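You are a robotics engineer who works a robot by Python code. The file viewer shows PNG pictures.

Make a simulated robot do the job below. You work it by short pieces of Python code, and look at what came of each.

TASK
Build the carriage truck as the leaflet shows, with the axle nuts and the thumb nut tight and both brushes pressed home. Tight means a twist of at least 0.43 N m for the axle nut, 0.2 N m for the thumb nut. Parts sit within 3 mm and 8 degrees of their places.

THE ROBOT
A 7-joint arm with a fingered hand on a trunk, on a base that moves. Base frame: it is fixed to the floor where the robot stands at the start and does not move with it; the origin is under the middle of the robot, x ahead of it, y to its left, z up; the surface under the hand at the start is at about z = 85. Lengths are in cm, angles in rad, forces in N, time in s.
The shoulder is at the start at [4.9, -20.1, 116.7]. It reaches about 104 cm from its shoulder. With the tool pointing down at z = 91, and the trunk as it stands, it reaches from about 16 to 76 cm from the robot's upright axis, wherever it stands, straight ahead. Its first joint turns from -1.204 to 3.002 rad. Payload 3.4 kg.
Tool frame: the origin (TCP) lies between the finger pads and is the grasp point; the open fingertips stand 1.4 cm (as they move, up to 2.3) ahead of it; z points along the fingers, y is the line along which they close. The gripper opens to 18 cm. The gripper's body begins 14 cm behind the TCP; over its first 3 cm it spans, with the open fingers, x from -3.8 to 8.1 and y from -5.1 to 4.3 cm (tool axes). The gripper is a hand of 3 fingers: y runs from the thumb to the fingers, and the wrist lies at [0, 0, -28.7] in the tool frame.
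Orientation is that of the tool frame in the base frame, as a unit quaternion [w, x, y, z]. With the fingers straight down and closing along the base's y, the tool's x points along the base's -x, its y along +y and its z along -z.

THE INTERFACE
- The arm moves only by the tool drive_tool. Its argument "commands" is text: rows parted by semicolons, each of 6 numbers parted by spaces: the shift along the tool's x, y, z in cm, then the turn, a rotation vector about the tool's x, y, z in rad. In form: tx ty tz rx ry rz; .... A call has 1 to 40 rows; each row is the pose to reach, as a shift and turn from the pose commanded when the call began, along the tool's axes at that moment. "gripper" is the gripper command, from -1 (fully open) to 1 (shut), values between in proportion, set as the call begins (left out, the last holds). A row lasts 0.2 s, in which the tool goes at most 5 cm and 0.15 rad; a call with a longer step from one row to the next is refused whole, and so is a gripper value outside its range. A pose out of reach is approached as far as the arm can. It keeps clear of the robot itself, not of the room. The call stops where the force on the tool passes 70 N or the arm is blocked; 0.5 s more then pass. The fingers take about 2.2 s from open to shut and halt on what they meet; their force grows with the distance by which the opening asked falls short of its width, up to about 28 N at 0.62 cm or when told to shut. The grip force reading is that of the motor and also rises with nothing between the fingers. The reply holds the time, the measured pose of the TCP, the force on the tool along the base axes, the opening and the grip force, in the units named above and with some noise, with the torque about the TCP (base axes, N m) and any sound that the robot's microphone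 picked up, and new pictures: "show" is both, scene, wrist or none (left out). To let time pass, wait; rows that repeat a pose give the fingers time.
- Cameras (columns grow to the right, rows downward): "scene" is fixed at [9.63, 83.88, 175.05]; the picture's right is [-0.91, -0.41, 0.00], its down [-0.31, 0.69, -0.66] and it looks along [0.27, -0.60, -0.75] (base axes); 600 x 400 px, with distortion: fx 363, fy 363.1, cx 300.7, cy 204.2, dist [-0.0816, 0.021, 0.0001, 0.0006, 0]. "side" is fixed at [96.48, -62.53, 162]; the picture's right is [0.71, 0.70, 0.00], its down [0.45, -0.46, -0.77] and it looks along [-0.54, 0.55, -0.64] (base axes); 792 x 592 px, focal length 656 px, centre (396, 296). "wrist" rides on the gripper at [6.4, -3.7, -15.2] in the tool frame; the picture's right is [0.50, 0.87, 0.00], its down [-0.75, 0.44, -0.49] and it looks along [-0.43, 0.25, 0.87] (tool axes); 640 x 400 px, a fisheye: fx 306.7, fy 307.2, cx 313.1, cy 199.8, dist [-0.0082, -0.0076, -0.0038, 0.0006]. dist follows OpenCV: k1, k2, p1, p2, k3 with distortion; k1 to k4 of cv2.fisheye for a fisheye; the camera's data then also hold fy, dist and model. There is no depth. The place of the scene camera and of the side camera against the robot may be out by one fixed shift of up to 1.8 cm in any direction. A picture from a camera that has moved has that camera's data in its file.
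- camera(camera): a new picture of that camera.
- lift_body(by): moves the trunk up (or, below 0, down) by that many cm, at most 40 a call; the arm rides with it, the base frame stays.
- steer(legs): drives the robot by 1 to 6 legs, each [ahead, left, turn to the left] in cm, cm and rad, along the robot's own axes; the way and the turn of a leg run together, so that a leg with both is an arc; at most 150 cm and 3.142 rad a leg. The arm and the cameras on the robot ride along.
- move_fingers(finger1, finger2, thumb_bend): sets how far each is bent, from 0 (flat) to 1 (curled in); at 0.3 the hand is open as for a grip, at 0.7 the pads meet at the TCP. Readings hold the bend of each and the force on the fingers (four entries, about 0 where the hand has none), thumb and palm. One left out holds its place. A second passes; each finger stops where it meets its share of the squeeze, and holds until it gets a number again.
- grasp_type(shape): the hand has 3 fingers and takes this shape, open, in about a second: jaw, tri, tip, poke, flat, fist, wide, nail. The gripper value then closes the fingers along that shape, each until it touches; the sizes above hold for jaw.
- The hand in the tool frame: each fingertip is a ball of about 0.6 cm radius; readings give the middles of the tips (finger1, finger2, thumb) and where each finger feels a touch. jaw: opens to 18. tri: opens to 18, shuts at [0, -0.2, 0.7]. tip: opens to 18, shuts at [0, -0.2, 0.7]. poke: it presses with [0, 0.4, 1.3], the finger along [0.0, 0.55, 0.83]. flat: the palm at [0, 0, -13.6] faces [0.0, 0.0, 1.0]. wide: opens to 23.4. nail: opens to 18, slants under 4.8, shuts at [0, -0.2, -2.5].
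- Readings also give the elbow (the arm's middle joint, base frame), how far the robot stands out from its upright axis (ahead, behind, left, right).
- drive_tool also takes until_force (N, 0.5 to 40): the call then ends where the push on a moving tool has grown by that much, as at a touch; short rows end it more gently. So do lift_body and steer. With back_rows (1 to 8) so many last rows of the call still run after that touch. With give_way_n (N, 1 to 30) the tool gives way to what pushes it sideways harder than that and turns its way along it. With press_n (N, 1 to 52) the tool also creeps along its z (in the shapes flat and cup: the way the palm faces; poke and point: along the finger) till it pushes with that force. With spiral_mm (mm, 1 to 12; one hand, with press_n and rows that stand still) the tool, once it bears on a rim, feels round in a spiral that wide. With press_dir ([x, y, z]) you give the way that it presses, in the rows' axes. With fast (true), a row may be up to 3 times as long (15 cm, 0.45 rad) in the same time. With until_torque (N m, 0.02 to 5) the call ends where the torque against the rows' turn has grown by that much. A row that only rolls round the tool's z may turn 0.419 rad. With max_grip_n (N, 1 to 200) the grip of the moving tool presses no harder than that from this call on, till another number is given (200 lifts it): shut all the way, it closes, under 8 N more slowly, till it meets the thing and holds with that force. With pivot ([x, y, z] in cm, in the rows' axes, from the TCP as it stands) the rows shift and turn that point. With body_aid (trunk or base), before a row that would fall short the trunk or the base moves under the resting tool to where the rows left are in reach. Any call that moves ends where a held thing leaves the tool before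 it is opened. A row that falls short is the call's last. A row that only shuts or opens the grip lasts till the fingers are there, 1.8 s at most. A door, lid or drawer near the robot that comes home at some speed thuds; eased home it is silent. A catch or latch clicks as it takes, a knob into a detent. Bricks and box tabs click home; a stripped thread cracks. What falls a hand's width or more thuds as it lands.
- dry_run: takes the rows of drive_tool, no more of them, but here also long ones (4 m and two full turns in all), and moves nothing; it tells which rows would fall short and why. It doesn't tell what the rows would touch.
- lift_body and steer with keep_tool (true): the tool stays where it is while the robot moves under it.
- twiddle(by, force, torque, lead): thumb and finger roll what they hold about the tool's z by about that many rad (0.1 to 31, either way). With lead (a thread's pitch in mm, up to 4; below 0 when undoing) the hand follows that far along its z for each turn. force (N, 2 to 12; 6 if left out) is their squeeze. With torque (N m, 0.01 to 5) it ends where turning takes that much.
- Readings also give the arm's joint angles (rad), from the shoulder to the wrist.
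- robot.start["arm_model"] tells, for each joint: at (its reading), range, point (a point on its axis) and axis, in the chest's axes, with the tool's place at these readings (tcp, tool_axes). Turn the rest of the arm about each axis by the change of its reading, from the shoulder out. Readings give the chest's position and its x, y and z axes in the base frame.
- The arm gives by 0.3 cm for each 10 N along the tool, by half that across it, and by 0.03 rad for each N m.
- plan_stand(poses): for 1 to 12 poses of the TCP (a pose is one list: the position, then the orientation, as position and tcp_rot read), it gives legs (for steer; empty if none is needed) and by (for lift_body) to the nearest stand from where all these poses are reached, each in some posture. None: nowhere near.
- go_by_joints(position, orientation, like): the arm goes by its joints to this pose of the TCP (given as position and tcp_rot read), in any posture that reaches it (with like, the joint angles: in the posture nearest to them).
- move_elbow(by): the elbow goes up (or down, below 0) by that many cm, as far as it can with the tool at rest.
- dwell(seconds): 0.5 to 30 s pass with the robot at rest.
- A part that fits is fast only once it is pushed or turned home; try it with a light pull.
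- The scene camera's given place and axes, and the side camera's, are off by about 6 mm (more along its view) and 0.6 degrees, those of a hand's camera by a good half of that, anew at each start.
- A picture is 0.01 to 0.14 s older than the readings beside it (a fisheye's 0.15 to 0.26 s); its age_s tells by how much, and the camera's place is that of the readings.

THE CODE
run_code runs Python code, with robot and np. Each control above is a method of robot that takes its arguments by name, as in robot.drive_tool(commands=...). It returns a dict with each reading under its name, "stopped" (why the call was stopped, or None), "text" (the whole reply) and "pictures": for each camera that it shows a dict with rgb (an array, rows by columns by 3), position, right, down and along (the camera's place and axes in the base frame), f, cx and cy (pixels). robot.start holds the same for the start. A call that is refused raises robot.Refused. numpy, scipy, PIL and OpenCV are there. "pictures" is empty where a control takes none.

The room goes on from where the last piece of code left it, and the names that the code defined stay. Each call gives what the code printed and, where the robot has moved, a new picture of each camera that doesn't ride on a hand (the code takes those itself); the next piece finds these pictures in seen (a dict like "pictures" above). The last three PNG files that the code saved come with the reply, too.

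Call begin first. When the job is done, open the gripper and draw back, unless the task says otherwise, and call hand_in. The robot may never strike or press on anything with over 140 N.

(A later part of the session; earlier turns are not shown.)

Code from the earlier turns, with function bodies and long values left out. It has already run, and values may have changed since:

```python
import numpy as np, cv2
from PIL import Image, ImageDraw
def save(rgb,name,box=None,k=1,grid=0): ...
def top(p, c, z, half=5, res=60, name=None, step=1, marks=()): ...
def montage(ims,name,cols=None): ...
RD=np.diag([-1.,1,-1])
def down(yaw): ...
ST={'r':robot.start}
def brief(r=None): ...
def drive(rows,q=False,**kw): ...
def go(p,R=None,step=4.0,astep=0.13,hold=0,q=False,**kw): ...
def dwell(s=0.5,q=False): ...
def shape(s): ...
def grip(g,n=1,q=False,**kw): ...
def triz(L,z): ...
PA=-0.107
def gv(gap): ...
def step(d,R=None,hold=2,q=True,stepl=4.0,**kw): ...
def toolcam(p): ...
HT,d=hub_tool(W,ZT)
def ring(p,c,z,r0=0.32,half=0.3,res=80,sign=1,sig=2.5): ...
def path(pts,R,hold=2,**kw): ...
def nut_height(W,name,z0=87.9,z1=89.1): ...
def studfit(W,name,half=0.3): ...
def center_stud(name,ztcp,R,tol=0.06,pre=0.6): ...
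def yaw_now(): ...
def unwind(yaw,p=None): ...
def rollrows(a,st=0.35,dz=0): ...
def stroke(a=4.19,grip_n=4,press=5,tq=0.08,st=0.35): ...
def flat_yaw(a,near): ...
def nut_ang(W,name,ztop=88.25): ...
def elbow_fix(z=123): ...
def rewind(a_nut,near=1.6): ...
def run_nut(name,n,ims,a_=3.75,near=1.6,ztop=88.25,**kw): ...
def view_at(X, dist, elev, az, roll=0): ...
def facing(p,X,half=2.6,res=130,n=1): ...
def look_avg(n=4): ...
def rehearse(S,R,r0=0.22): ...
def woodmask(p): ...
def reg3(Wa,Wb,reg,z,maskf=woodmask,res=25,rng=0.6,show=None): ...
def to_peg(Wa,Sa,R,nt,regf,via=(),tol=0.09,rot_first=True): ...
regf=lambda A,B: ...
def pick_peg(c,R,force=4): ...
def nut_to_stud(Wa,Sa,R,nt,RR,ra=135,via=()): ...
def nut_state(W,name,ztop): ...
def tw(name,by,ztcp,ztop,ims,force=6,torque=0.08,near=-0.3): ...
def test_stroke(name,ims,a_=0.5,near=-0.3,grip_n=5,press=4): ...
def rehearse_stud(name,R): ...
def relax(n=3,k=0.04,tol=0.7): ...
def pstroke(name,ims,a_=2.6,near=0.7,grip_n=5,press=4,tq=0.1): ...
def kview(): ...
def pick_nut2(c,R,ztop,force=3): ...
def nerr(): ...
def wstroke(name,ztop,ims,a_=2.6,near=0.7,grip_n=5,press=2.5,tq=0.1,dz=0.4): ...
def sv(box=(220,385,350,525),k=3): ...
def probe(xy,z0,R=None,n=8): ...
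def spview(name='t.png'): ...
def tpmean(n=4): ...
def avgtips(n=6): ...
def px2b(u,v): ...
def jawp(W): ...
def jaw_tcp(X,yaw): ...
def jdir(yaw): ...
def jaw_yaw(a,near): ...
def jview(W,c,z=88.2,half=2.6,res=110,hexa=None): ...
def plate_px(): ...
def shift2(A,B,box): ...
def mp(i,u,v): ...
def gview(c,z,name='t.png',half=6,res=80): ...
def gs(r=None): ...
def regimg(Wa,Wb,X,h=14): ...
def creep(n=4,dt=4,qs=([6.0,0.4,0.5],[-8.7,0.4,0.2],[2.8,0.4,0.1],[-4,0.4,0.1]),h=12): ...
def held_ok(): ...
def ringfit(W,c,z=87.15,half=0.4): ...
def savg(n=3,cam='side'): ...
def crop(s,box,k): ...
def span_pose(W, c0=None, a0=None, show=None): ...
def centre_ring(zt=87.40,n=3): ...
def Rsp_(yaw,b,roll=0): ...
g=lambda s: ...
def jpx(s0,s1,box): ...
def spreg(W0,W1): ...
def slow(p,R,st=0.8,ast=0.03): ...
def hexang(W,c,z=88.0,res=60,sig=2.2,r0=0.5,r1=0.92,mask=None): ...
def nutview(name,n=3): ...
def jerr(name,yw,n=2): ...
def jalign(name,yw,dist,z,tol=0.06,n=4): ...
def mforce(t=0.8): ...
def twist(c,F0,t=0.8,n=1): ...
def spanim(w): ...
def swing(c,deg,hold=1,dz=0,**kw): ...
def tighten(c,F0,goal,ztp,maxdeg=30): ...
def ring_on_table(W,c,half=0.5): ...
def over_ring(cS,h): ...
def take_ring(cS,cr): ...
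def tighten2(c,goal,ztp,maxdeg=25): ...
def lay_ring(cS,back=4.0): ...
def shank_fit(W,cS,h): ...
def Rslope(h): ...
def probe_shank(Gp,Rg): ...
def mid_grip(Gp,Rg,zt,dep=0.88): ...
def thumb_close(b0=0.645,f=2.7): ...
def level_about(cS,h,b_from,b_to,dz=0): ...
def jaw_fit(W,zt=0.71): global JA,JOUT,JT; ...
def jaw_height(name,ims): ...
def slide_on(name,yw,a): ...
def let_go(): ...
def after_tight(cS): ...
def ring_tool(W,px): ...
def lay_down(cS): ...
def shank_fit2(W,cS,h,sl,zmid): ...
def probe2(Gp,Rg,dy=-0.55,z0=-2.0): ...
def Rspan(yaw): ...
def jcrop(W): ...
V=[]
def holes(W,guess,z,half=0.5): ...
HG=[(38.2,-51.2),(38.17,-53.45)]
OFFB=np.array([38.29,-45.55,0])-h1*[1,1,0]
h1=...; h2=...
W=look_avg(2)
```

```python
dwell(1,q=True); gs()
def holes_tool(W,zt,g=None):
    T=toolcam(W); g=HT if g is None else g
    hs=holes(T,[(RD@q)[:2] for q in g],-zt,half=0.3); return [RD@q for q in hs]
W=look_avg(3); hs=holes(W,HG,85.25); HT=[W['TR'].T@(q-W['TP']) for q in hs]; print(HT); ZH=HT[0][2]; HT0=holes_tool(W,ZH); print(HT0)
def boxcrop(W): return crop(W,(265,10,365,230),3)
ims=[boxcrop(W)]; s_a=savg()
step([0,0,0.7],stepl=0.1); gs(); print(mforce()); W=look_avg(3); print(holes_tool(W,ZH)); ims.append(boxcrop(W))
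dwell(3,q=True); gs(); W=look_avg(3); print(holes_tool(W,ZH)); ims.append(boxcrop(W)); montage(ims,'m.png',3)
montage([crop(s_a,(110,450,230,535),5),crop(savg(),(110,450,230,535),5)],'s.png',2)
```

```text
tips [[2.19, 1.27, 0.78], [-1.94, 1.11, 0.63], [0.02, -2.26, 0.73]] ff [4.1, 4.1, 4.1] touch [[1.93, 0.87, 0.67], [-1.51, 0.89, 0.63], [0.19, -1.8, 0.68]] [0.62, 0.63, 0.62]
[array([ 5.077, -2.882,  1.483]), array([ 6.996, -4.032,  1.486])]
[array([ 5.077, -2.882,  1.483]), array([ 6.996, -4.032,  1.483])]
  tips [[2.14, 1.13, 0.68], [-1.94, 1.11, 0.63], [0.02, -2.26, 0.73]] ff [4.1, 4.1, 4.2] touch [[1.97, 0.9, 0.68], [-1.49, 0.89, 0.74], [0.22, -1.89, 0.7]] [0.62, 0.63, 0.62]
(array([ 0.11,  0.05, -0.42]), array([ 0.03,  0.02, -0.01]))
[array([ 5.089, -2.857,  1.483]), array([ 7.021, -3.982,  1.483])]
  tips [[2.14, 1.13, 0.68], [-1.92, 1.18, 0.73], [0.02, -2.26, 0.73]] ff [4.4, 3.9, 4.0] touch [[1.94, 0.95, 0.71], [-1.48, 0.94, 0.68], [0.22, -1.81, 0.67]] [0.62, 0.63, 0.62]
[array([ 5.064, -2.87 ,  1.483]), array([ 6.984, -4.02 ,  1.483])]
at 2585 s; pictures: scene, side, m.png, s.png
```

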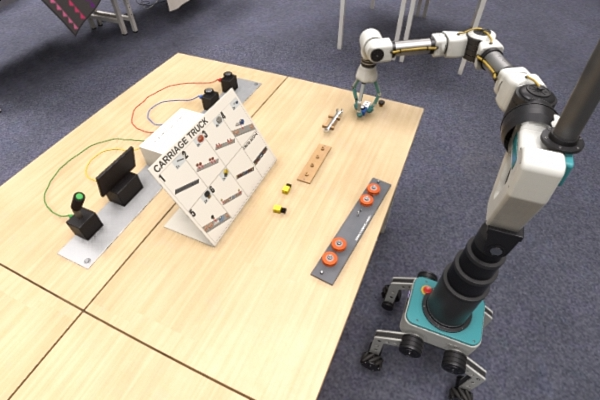

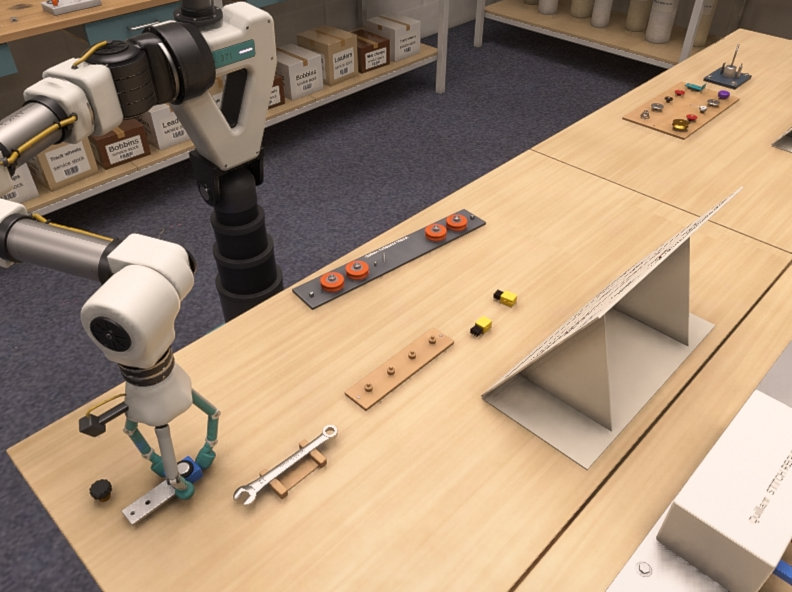

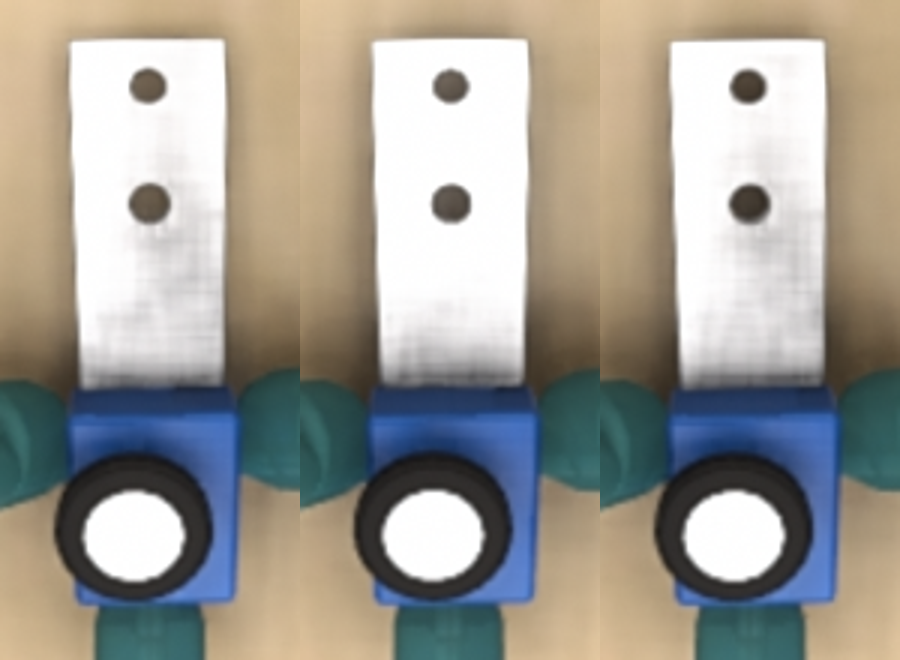

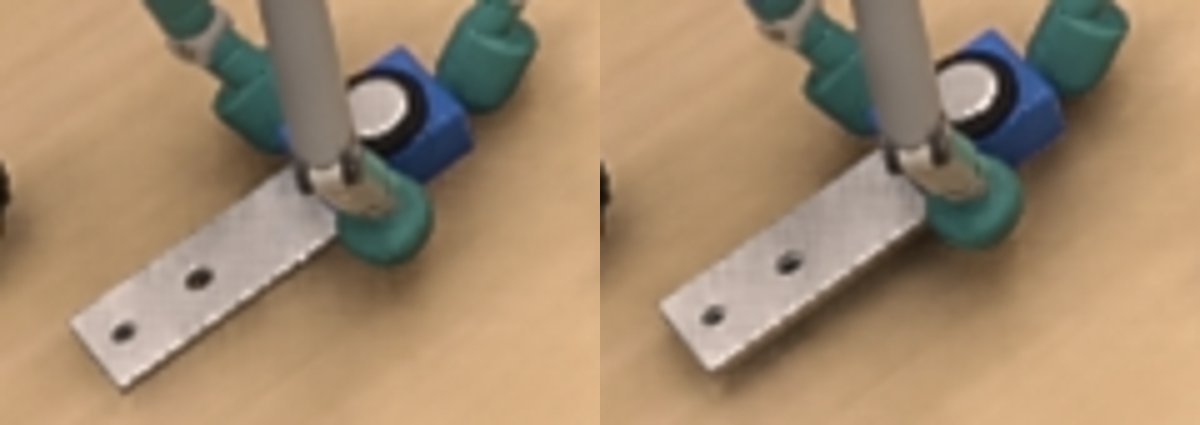

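```python
def carry(p,R,st=1.2):
    return slow(p,R,st=st)
carry([36,-40,88.0],down(1.0),st=0.6)
carry([34,14.3,88.0],down(0.939))
carry([31,14.3,90.6],down(0.939),st=0.5)
carry([25.6,14.1,90.6],down(0.939),st=0.5)
W=look_avg(4); print(holes_tool(W,ZH),W['TP']); Image.fromarray(W['rgb'].astype(np.uint8)).save('w.png'); Wa=W
save(top(W,(23,7.6),88.05,half=2.5,res=150),'a.png'); print(ST['r']['joint angles'],ST['r']['elbow'])
```

```text
t 2587.1 p [36.13, -39.93, 88.07] z [-0.003  0.001 -1.   ] yaw 1.002 F [0.3, -0.5, -1.1] T [0.02, -0.03, -0.04] gap 3.41 gf 4.8 ff [4.5, 3.6, 0.1, 0.0, 4.3, 0.0] stop None
  tips [[2.17, 1.26, 0.72], [-1.85, 1.14, 0.67], [0.02, -2.35, 0.66]] ff [4.5, 3.6, 4.3] touch [[1.89, 0.77, 0.65], [-1.55, 0.86, 0.7], [0.2, -1.89, 0.72]] [0.62, 0.63, 0.62]
t 2597.7 p [34.11, 14.33, 88.04] z [ 0.005  0.003 -1.   ] yaw 0.934 F [-0.7, 0.2, -0.5] T [0.0, 0.01, -0.01] gap 3.54 gf 5.0 ff [4.3, 3.6, 0.0, 0.1, 4.4, 0.1] stop None
  tips [[2.14, 1.11, 0.71], [-1.85, 1.14, 0.67], [0.02, -2.35, 0.66]] ff [4.3, 3.6, 4.4] touch [[1.87, 0.87, 0.69], [-1.58, 0.74, 0.66], [0.2, -1.96, 0.69]] [0.62, 0.63, 0.62]
t 2600.0 p [30.74, 14.23, 90.48] z [-0.004 -0.002 -1.   ] yaw 0.935 F [-0.2, 0.4, 0.0] T [-0.03, 0.0, 0.01] gap 3.47 gf 4.9 ff [4.4, 3.2, 0.1, 0.1, 4.2, 0.0] stop None
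  tips [[2.14, 1.11, 0.71], [-1.85, 1.14, 0.67], [0.02, -2.35, 0.66]] ff [4.4, 3.2, 4.2] touch [[1.86, 0.81, 0.69], [-1.52, 0.93, 0.66], [0.16, -1.91, 0.72]] [0.62, 0.63, 0.62]
t 2602.7 p [25.75, 14.14, 90.7] z [-0.004 -0.006 -1.   ] yaw 0.942 F [-0.7, 0.4, -1.7] T [0.02, 0.02, -0.03] gap 3.43 gf 5.0 ff [4.6, 2.9, 0.0, 0.1, 4.2, 0.0] stop None
  tips [[2.09, 1.06, 0.66], [-1.85, 1.14, 0.67], [0.02, -2.35, 0.66]] ff [4.6, 2.9, 4.2] touch [[1.88, 0.77, 0.68], [-1.5, 0.81, 0.75], [0.26, -1.94, 0.64]] [0.62, 0.63, 0.62]
[array([ 5.089, -2.97 ,  1.483]), array([ 7.021, -4.12 ,  1.483])] [25.742 14.12  90.707]
[1.651, 0.213, -1.597, 2.005, 1.574, -1.552, -0.714] [23.96, -22.32, 120.69]
at 2603 s; pictures: scene, side, w.png, a.png
```

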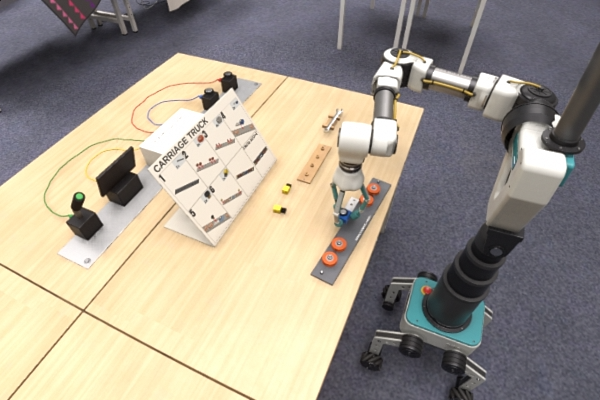

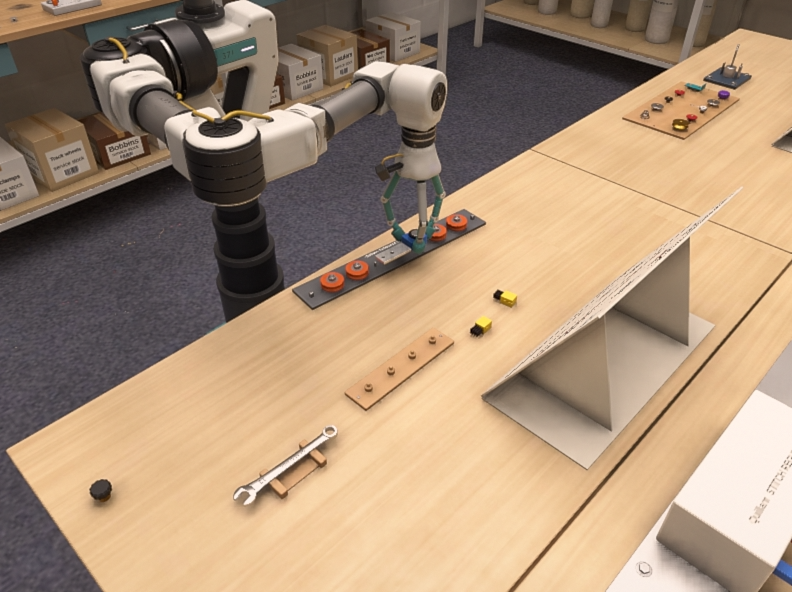

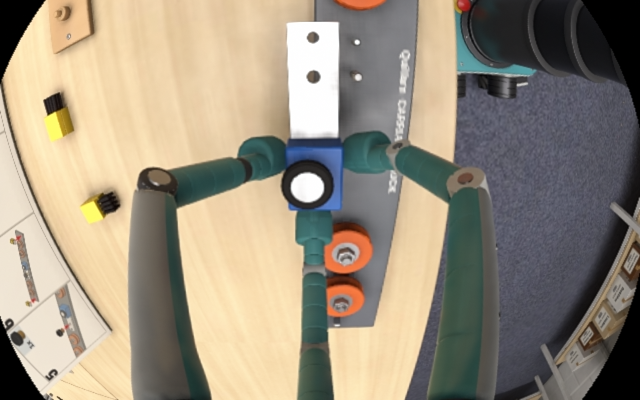

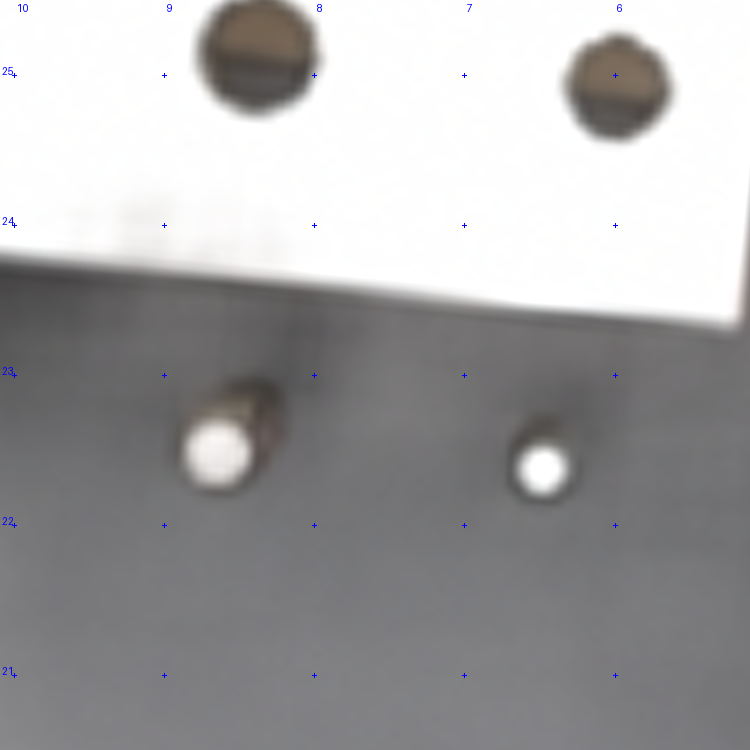

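```python
cT,s1=ring(Wa,(22.48,8.65),88.05,r0=0.22,half=0.25,sig=2.0); cP,s2=ring(Wa,(22.25,6.5),87.0,r0=0.17,half=0.3,sig=2.0); print(cT,cP,s1,s2,np.linalg.norm((cT-cP)[:2]),np.degrees(np.arctan2(*(cP-cT)[1::-1])))
HT=holes_tool(Wa,ZH); hw=[Wa['TP']+Wa['TR']@q for q in HT]; ah=np.arctan2(*(hw[1]-hw[0])[1::-1]); print(hw,np.degrees(ah))
ap=np.arctan2(*(cP-cT)[1::-1]); ap=0.5*(ap+(-np.pi/2+PA)); print(np.degrees(ap),PA)
YS=yaw_now()+(ap-ah); R=down(YS)
tgt=np.r_[cT[:2],88.75]-R@HT[0]; print(tgt,YS)
step(tgt+[0,0,0.3]-Wa['TP'],R,stepl=0.4); gs()
def sview(W):
    HTn=holes_tool(W,ZH); hw=[W['TP']+W['TR']@q for q in HTn]
    a=top(W,hw[0][:2],88.05,half=0.7,res=300); b=top(W,hw[1][:2],87.0,half=0.7,res=300); return hw,[a,b]
W=look_avg(4); hw,ims=sview(W); print(hw); montage(ims,'m.png',2)
```

```text
[22.48  8.65 88.05] [22.212  6.488 87.   ] 0.2758132633555783 0.2991409386972308 2.178981987075616 -97.05163343533175
[array([25.135,  8.253, 89.251]), array([24.924,  6.014, 89.261])] -95.38780699102439
-96.59114092161578 -0.107
[23.192 14.499 90.233] 0.9214955023525072
  tips [[2.09, 1.06, 0.66], [-1.92, 1.01, 0.65], [0.02, -2.35, 0.66]] ff [4.4, 3.2, 4.5] touch [[1.91, 0.77, 0.66], [-1.48, 0.86, 0.72], [0.21, -1.99, 0.74]] [0.62, 0.63, 0.62]
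[array([22.43 ,  8.565, 88.972]), array([22.185,  6.358, 88.971])]
at 2605 s; pictures: scene, side, m.png
```

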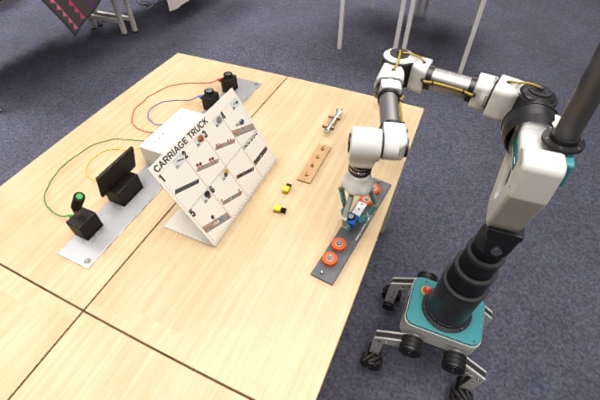

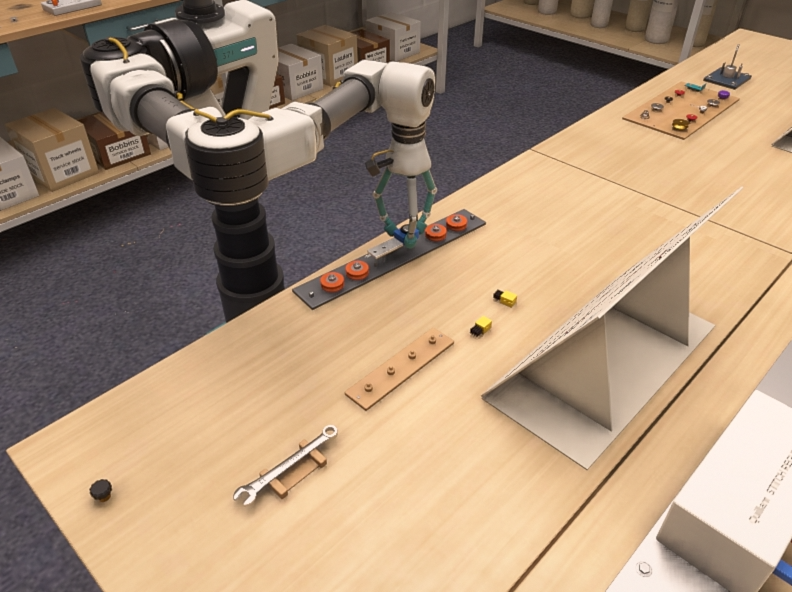

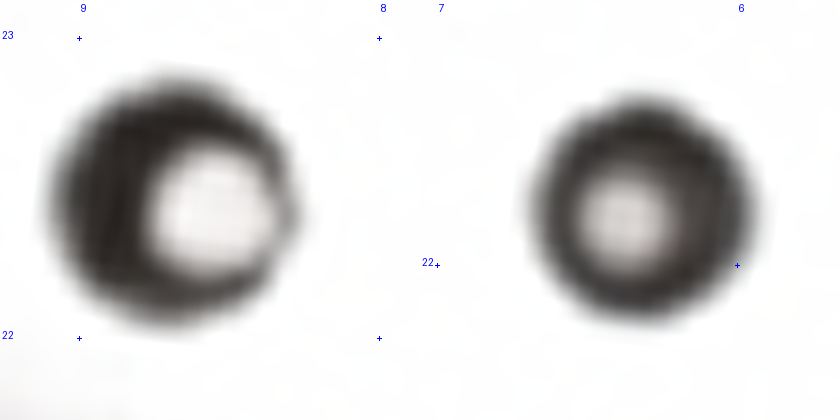

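```python
def serr(W):
    HTn=holes_tool(W,ZH); hw=[W['TP']+W['TR']@q for q in HTn]
    a,s1=ring(W,hw[0][:2],88.05,r0=0.21,half=0.22,sig=2.0); b,s2=ring(W,hw[1][:2],87.0,r0=0.15,half=0.22,sig=2.0)
    return hw,(a-hw[0])*[1,1,0],(b-hw[1])*[1,1,0],s1,s2
ims=[]
for zt_ in (88.5,88.45,87.95,87.5):
    W=look_avg(3); hw,e1,e2,s1,s2=serr(W); print('z',hw[0][2].round(2),e1[:2].round(2),e2[:2].round(2),round(s1,2),round(s2,2))
    r=step(np.clip(e1*0.7,-0.08,0.08)+[0,0,zt_-hw[0][2]],stepl=0.08,until_force=2.2); print('   ',r['stopped'],mforce()[0].round(1)); gs()
    if r['stopped']: break
W=look_avg(3); hw,ims=sview(W); print(hw,serr(W)[1:3]); montage(ims,'m.png',2); save(crop(savg(),(345,215,445,285),9),'s.png')
```

```text
z 88.97 [0.   0.02] [-0.04  0.02] 0.31 0.29
    None [ 0.1 -0.  -0.5]
  tips [[2.09, 1.06, 0.66], [-1.92, 1.01, 0.65], [0.02, -2.35, 0.66]] ff [4.8, 3.2, 4.9] touch [[1.85, 0.8, 0.64], [-1.57, 0.76, 0.64], [0.19, -1.93, 0.73]] [0.62, 0.63, 0.62]
z 88.46 [ 0.03 -0.1 ] [ 0.03 -0.12] 0.16 0.27
    None [-0.  -0.2 -0.6]
  tips [[2.09, 1.06, 0.66], [-1.92, 1.01, 0.65], [0.02, -2.35, 0.66]] ff [4.8, 3.2, 4.8] touch [[1.9, 0.79, 0.67], [-1.48, 0.78, 0.64], [0.28, -1.84, 0.77]] [0.62, 0.63, 0.62]
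z 88.51 [ 0.02 -0.03] [ 0.02 -0.02] 0.3 0.27
    None [-0.2  0.4 -0.7]
  tips [[2.09, 1.06, 0.66], [-1.92, 1.01, 0.65], [0.02, -2.35, 0.66]] ff [4.8, 3.3, 5.0] touch [[1.88, 0.81, 0.71], [-1.48, 0.81, 0.78], [0.21, -1.84, 0.64]] [0.62, 0.63, 0.62]
z 88.03 [-0.04  0.01] [-0.06  0.04] 0.33 0.3
    None [-0.2  0.7 -0.4]
  tips [[2.09, 1.06, 0.66], [-1.92, 1.01, 0.65], [0.02, -2.35, 0.66]] ff [4.9, 3.5, 4.9] touch [[1.95, 0.83, 0.72], [-1.46, 0.78, 0.68], [0.24, -1.95, 0.67]] [0.62, 0.63, 0.62]
[array([22.46 ,  8.572, 87.393]), array([22.195,  6.318, 87.391])] (array([-0.008, -0.02 ,  0.   ]), array([-0.008,  0.067, -0.   ]))
at 2614 s; pictures: scene, side, m.png, s.png
```

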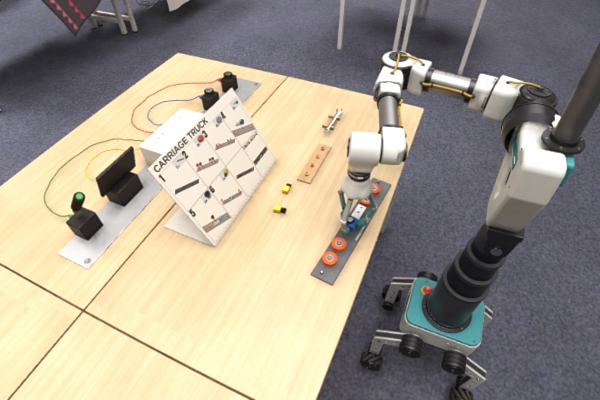

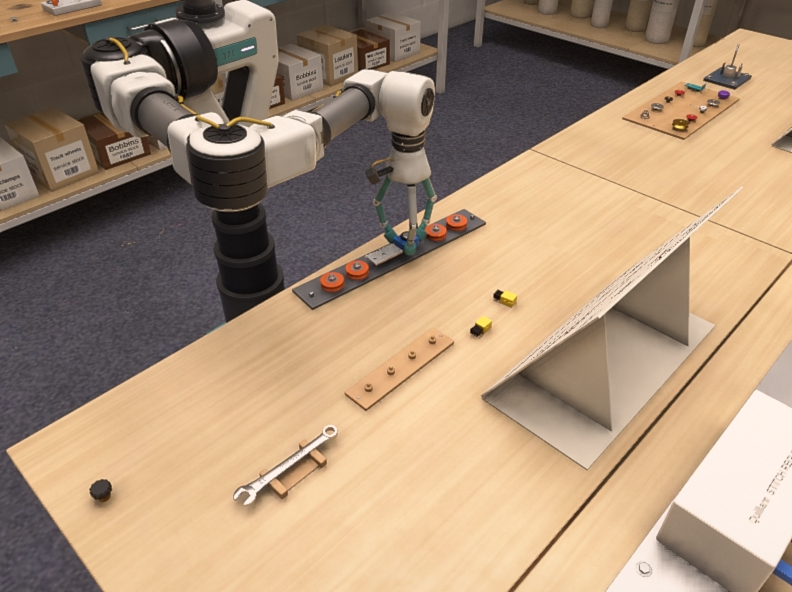

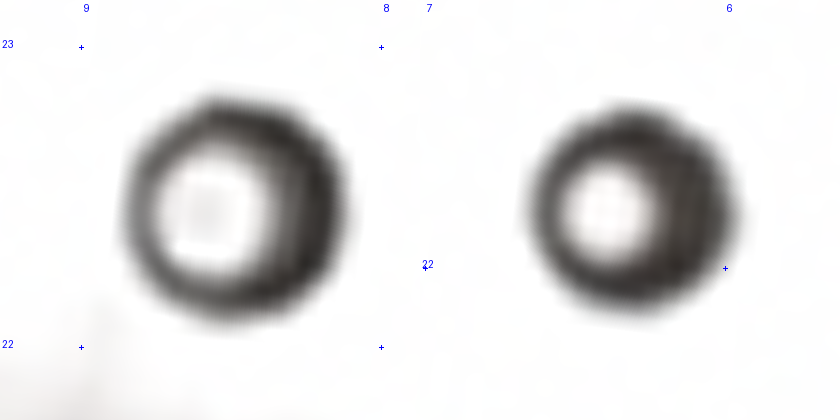

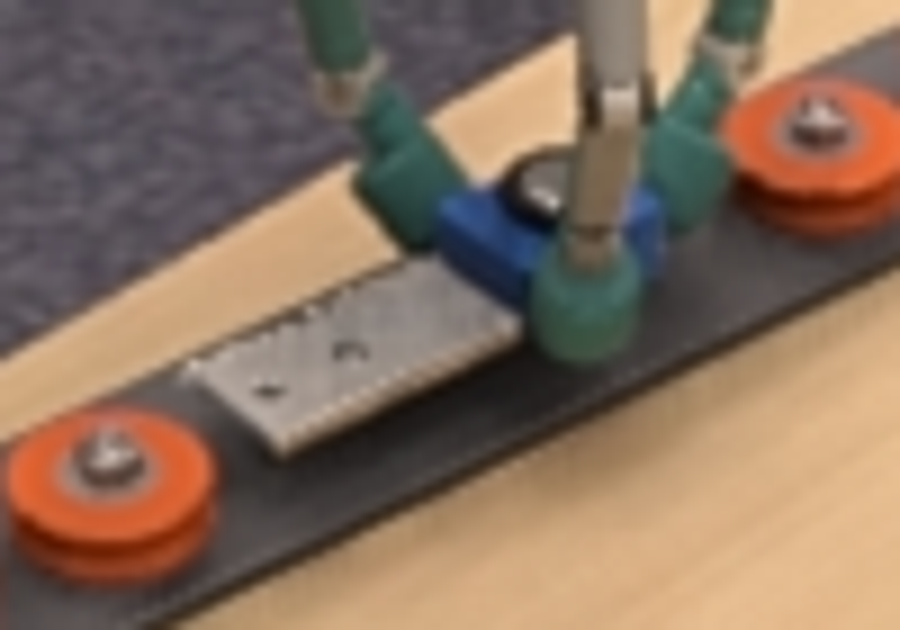

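```python
for zt_ in (86.95,86.5,86.1,85.9,85.75,85.65):
    W=look_avg(3); hw,e1,e2,s1,s2=serr(W); print('z',hw[0][2].round(2),e1[:2].round(2),e2[:2].round(2),round(s1,2),round(s2,2))
    e=0.5*(e1+e2) if min(s1,s2)>0.22 else np.zeros(3)
    r=step(np.clip(e*0.6,-0.05,0.05)+[0,0,min(zt_-hw[0][2],-0.08)],stepl=0.08,until_force=2.5); F=mforce()[0]; print('   ',r['stopped'],F.round(1)); gs()
    if r['stopped'] or F[2]>1.0: break
W=look_avg(3); hw,ims=sview(W); print(hw,W['TP']); montage(ims,'m.png',2); save(crop(savg(),(345,215,445,285),9),'s.png')
```

```text
z 87.39 [-0.01 -0.02] [-0.01  0.07] 0.3 0.32
    None [ 0.1 -0.2 -0.7]
  tips [[2.22, 1.21, 0.7], [-1.9, 1.12, 0.75], [0.02, -2.35, 0.66]] ff [4.9, 2.9, 5.2] touch [[1.88, 0.79, 0.74], [-1.5, 0.93, 0.71], [0.22, -1.9, 0.61]] [0.62, 0.63, 0.62]
z 87.02 [-0.01 -0.03] [-0.03  0.06] 0.24 0.31
    None [-0.1  0.1 -0.2]
  tips [[2.1, 1.16, 0.59], [-1.9, 1.12, 0.75], [0.02, -2.35, 0.66]] ff [4.4, 2.8, 5.1] touch [[1.88, 0.79, 0.68], [-1.5, 0.8, 0.69], [0.23, -1.92, 0.68]] [0.62, 0.63, 0.62]
z 86.37 [ 0.05 -0.04] [0.03 0.03] 0.23 0.29
    None [-0.2 -0.4 -0.6]
  tips [[2.1, 1.16, 0.59], [-1.9, 1.12, 0.75], [0.02, -2.35, 0.66]] ff [4.5, 2.8, 5.0] touch [[1.89, 0.85, 0.68], [-1.42, 0.75, 0.65], [0.18, -1.93, 0.73]] [0.62, 0.63, 0.62]
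z 86.17 [-0.01 -0.14] [0.03 0.03] 0.24 0.28
    stopped in row 6: the force on the tool changed by as much as was asked; the commanded pose now lies on the row's line, as far along as the tool got [-0.4  0.   0.2]
  tips [[2.1, 1.16, 0.59], [-1.9, 1.12, 0.75], [0.06, -2.24, 0.65]] ff [5.5, 2.6, 5.5] touch [[1.87, 0.82, 0.69], [-1.53, 0.8, 0.73], [0.23, -1.86, 0.65]] [0.62, 0.63, 0.62]
[array([22.393,  8.568, 85.973]), array([22.108,  6.329, 85.968])] [23.179 14.383 87.469]
at 2625 s; pictures: scene, side, m.png, s.png
```

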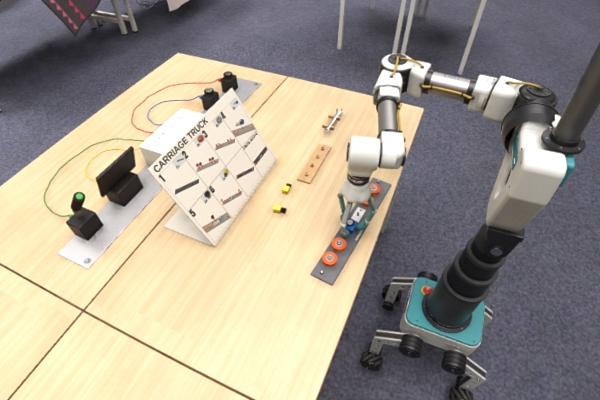

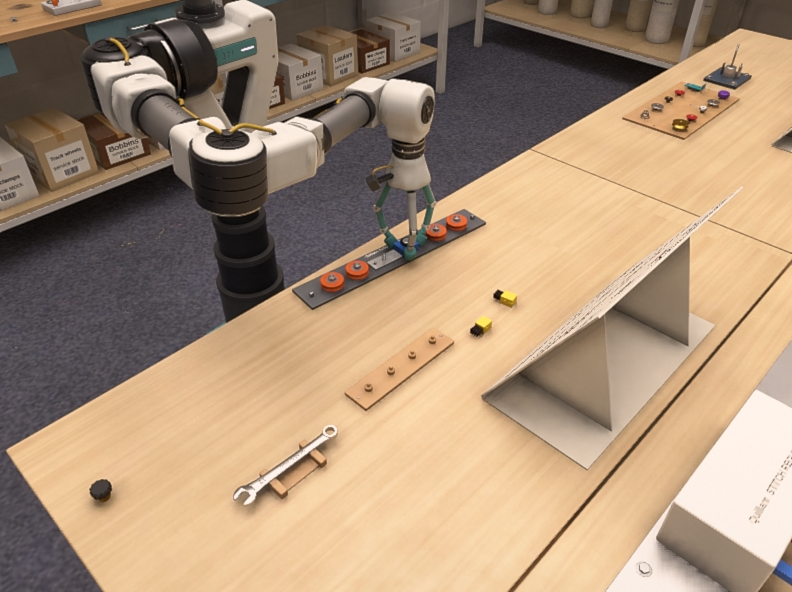

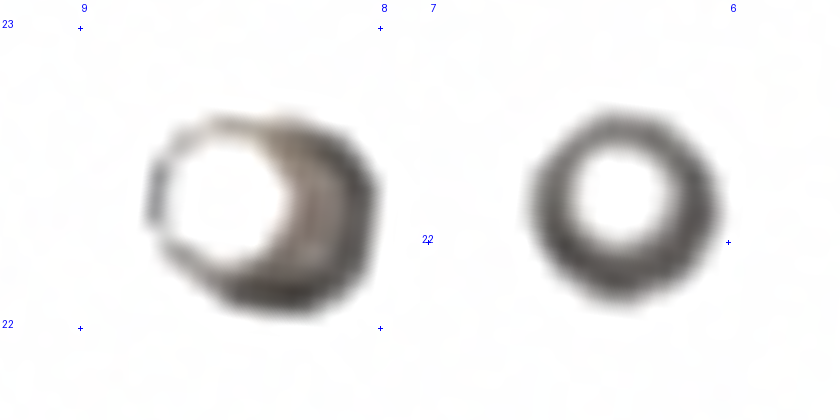

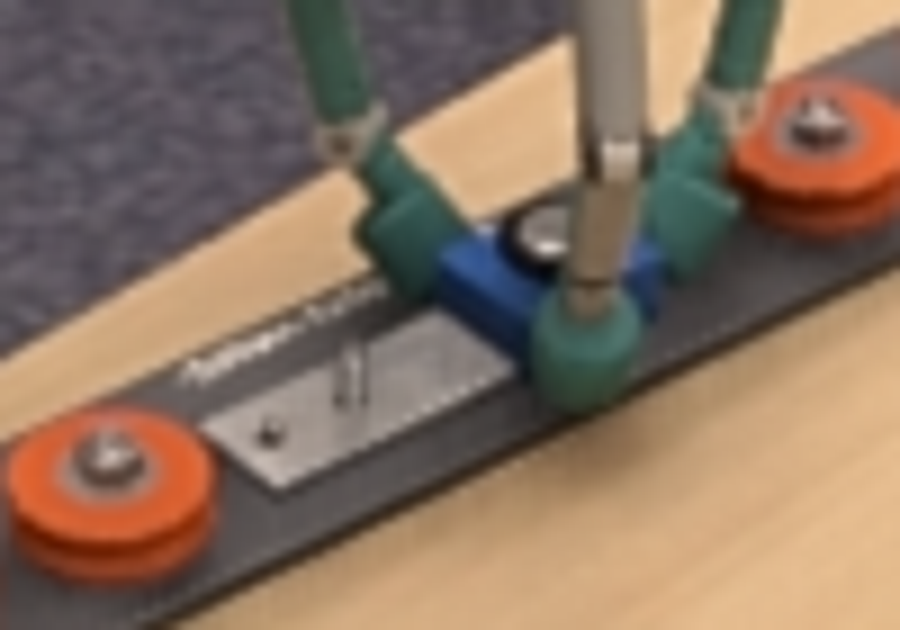

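```python
r=step([0,0,-0.15],stepl=0.05,until_force=3); print(r['stopped'],tpmean(1),mforce()[0]); gs()
grip(gv(4.1),q=True); gs(); print(mforce()[0])
r=step([0,0,3.2],stepl=0.3,until_force=3); brief()
grip(0.3,q=True); step([0,-3,2],stepl=1)
W=look_avg(4); save(top(W,(22.8,11),85.85,half=7,res=60),'a.png'); save(crop(savg(),(345,215,445,285),9),'s.png')
```

```text
stopped in row 5: the force on the tool changed by as much as was asked; the commanded pose now lies on the row's line, as far along as the tool got [23.294 14.575 87.496] [-0.34  0.19  0.41]
  tips [[2.1, 1.16, 0.59], [-1.85, 1.15, 0.74], [0.06, -2.24, 0.65]] ff [5.5, 2.5, 5.4] touch [[1.89, 0.83, 0.73], [-1.5, 0.93, 0.68], [0.19, -1.85, 0.68]] [0.62, 0.63, 0.62]
  tips [[2.33, 1.34, 0.69], [-2.15, 1.15, 0.71], [-0.08, -2.57, 0.69]] ff [0.0, 0.1, 0.2] touch None [0.61, 0.62, 0.61]
[ 0.09  0.16 -0.07]
t 2631.2 p [23.22, 14.49, 90.52] z [ 0.004 -0.    -1.   ] yaw 0.925 F [0.7, -0.3, 0.7] T [-0.03, 0.0, 0.0] gap 4.14 gf 0.1 ff [0.0, 0.0, 0.0, 0.0, 0.0, 0.0] stop None
at 2633 s; pictures: scene, side, a.png, s.png
```

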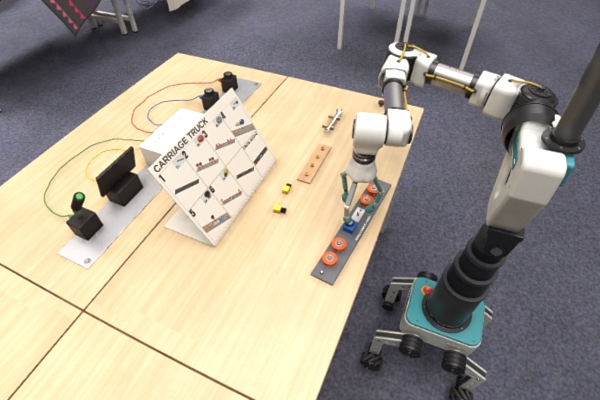

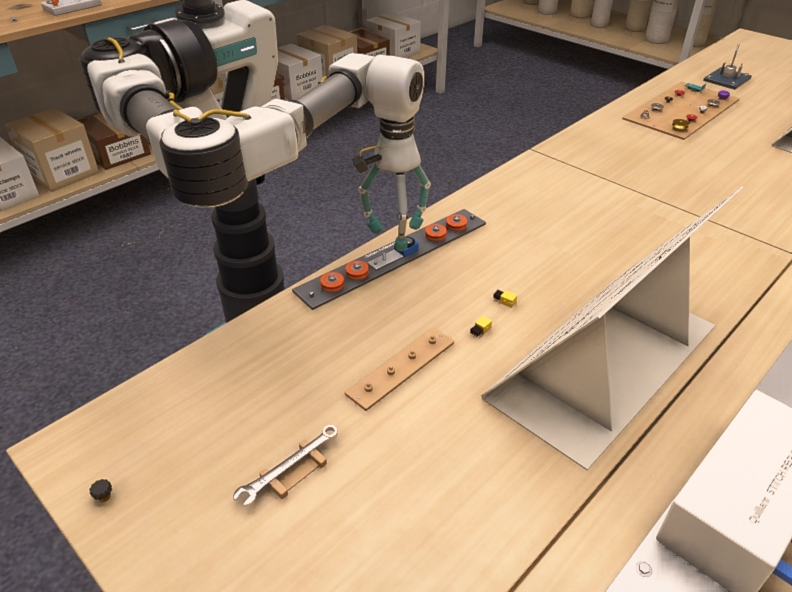

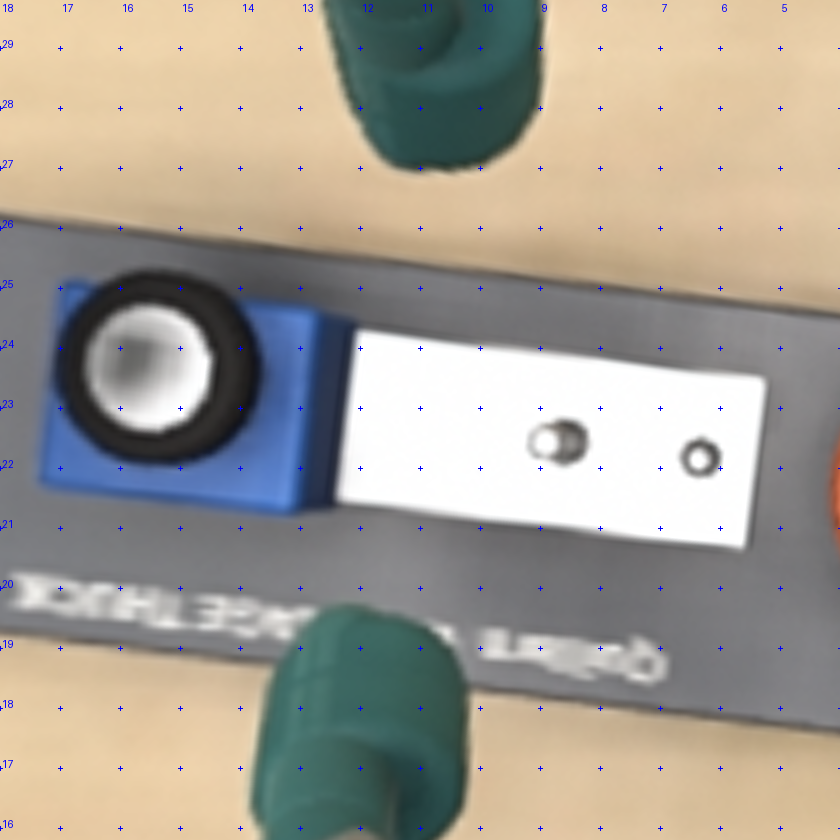

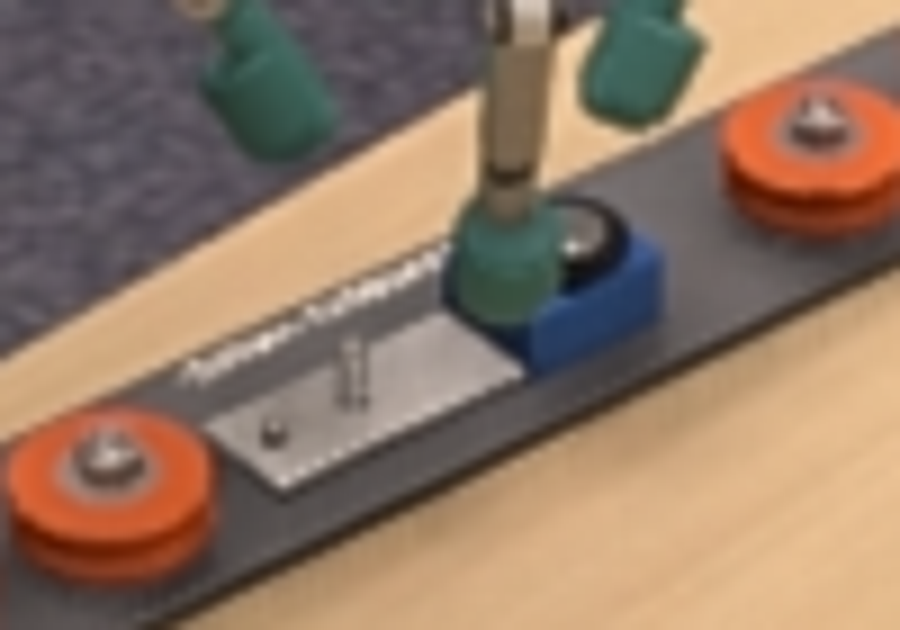

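```python
go([32,0,97],down(0.6),q=True,step=3); go([32,-46,95],down(0.3),q=True,step=3)
V=[]
for p,yw_ in (((32.1,-49.5,92),1.05),((32.1,-54.8,91),0.3),((28,-57,91),-0.3)):
    go(p,down(yw_),q=True,step=2,hold=3); V.append(look_avg(3)); brief()
montage([top(v,(32.1,-54.8),87.2,half=2.5,res=80) for v in V],'a.png',3)
go([32.1,-54.8,95],down(0.3),q=True,step=2,hold=2)
s=savg(); save(crop(s,(75,465,125,515),16),'s.png'); print(ST['r']['joint angles'])
```

```text
t 2640.9 p [32.1, -49.52, 92.06] z [ 0.002 -0.008 -1.   ] yaw 1.054 F [-0.5, 0.1, -0.2] T [0.0, -0.02, -0.01] gap 6.42 gf 0.1 ff [0.0, 0.0, 0.0, 0.0, 0.0, 0.0] stop None
t 2642.8 p [32.2, -54.77, 91.14] z [-0.003  0.004 -1.   ] yaw 0.297 F [-0.2, 0.0, -0.6] T [-0.01, -0.01, 0.01] gap 6.42 gf 0.1 ff [0.0, 0.1, 0.1, 0.0, 0.0, 0.0] stop None
t 2644.5 p [27.92, -57.06, 90.9] z [-0.002  0.    -1.   ] yaw -0.297 F [-0.1, 0.9, 0.6] T [0.01, 0.03, 0.0] gap 6.42 gf 0.1 ff [0.0, 0.0, 0.0, 0.0, 0.0, 0.0] stop None
[1.529, 1.405, -1.335, 1.705, 1.564, -1.703, -1.562]
at 2646 s; pictures: scene, side, a.png, s.png
```

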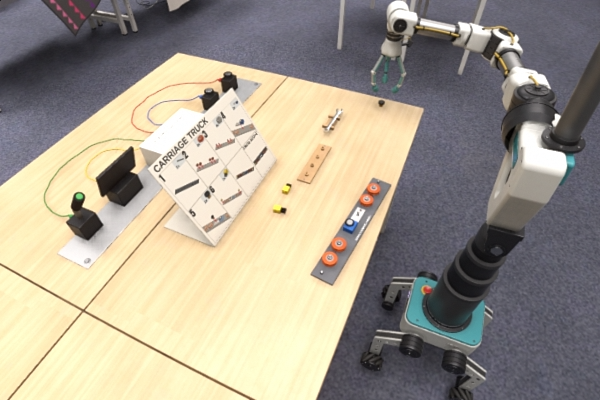

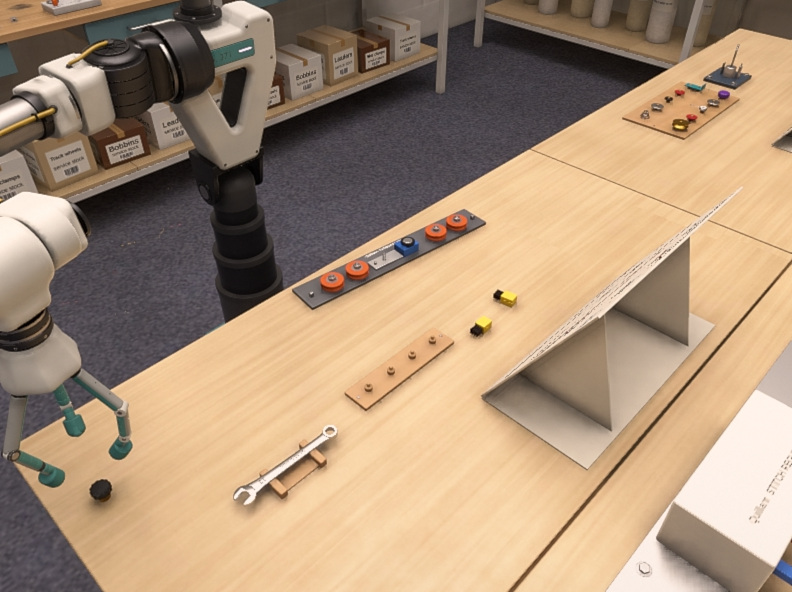

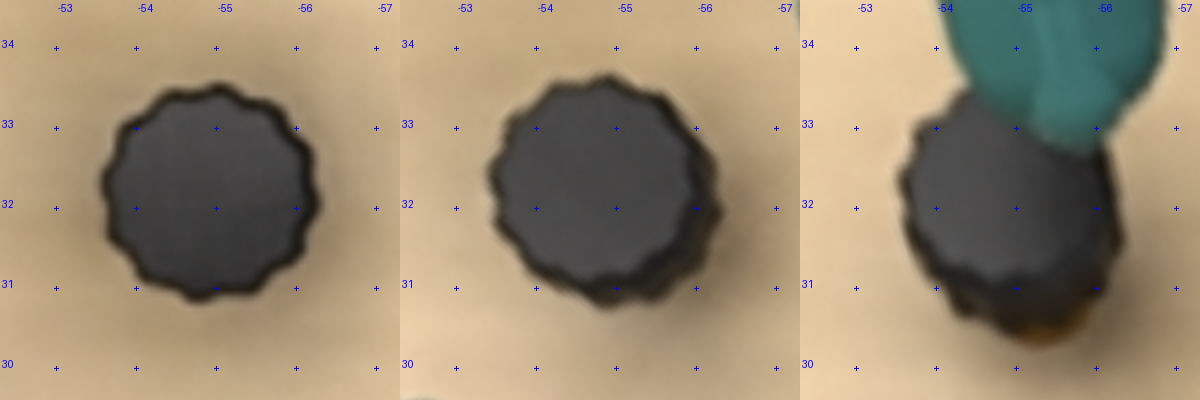

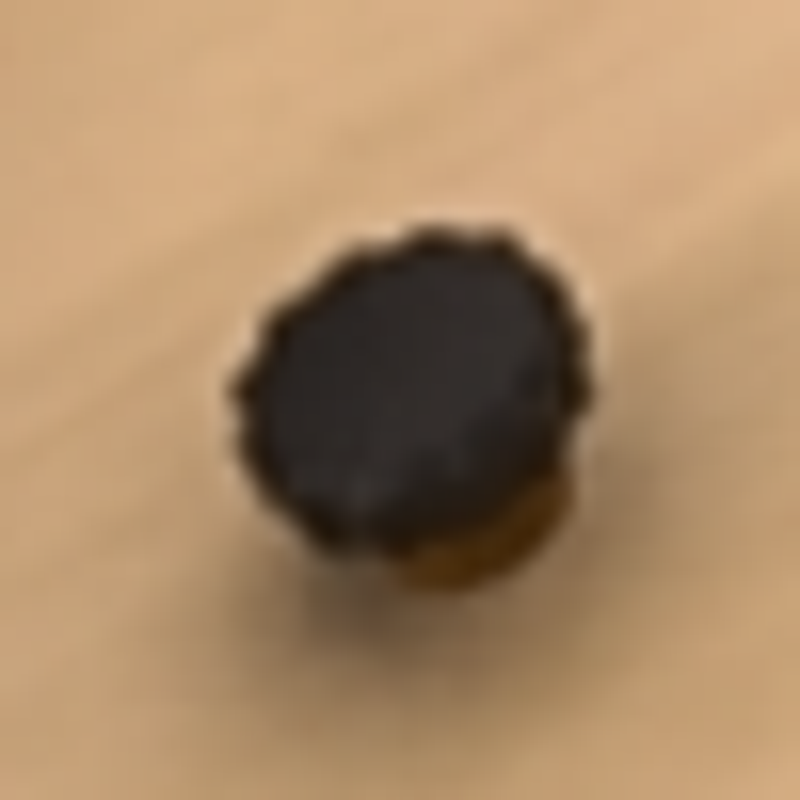

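```python
def knob(W,g,z,half=0.4):
    best=None
    for r0 in (1.1,1.14,1.18):
        c,sc=ring(W,g,z,r0=r0,half=half,res=50,sig=2.2)
        if best is None or sc>best[1]: best=(c,sc,r0)
    return best
K=[knob(v,(32.25,-54.85),87.5) for v in V[:2]]; print(K)
print(triz([(v,k[0][:2]) for v,k in zip(V[:2],K)],87.5))
shape('tip'); grip(0.5,q=True,max_grip_n=5)
go([32.2,-54.9,90],down(0.9),q=True,step=1.5,hold=3); Wb=look_avg(3); kb=knob(Wb,(32.25,-54.85),87.5)
go([32.2,-54.9,90],down(-0.6),q=True,step=1.5,hold=3); Wc=look_avg(3); kc=knob(Wc,(32.25,-54.85),87.5); print(kb,kc)
print(triz([(V[0],K[0][0][:2]),(V[1],K[1][0][:2]),(Wb,kb[0][:2]),(Wc,kc[0][:2])],87.5))
montage([top(w_,(32.2,-54.9),87.5,half=2.5,res=90,marks=[(k[0][0],k[0][1],k[2])]) for w_,k in ((V[0],K[0]),(V[1],K[1]),(Wb,kb),(Wc,kc))],'a.png',2); gs()
```

```text
[(array([ 32.19, -54.95,  87.5 ]), 0.19903143905792475, 1.14), (array([ 32.21, -54.87,  87.5 ]), 0.179001717835774, 1.14)]
(array([ 32.175, -54.947,  87.684]), [0.027412294126036768, 0.02741229412602992])
t 2647.0 p [31.98, -54.69, 95.08] z [-0.     0.002 -1.   ] yaw 0.295 F [1.1, -0.2, 0.0] T [0.0, 0.01, -0.01] gap 17.99 gf 0.1 ff [0.0, 0.0, 0.1, 0.0, 0.0, 0.1] stop None
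(array([ 32.25, -55.05,  87.5 ]), 0.16417520995426985, 1.14) (array([ 32.11, -54.93,  87.5 ]), 0.14672285040306277, 1.1)
(array([ 32.223, -54.914,  87.315]), [0.037051557650346525, 0.09858013524388573, 0.06583249440427467, 0.03841468645069632])
  tips [[2.56, 1.43, 0.74], [-2.43, 1.37, 0.63], [0.02, -2.87, 0.68]] ff [0.0, 0.2, 0.0] touch None [0.6, 0.6, 0.6]
at 2655 s; pictures: scene, side, a.png
```

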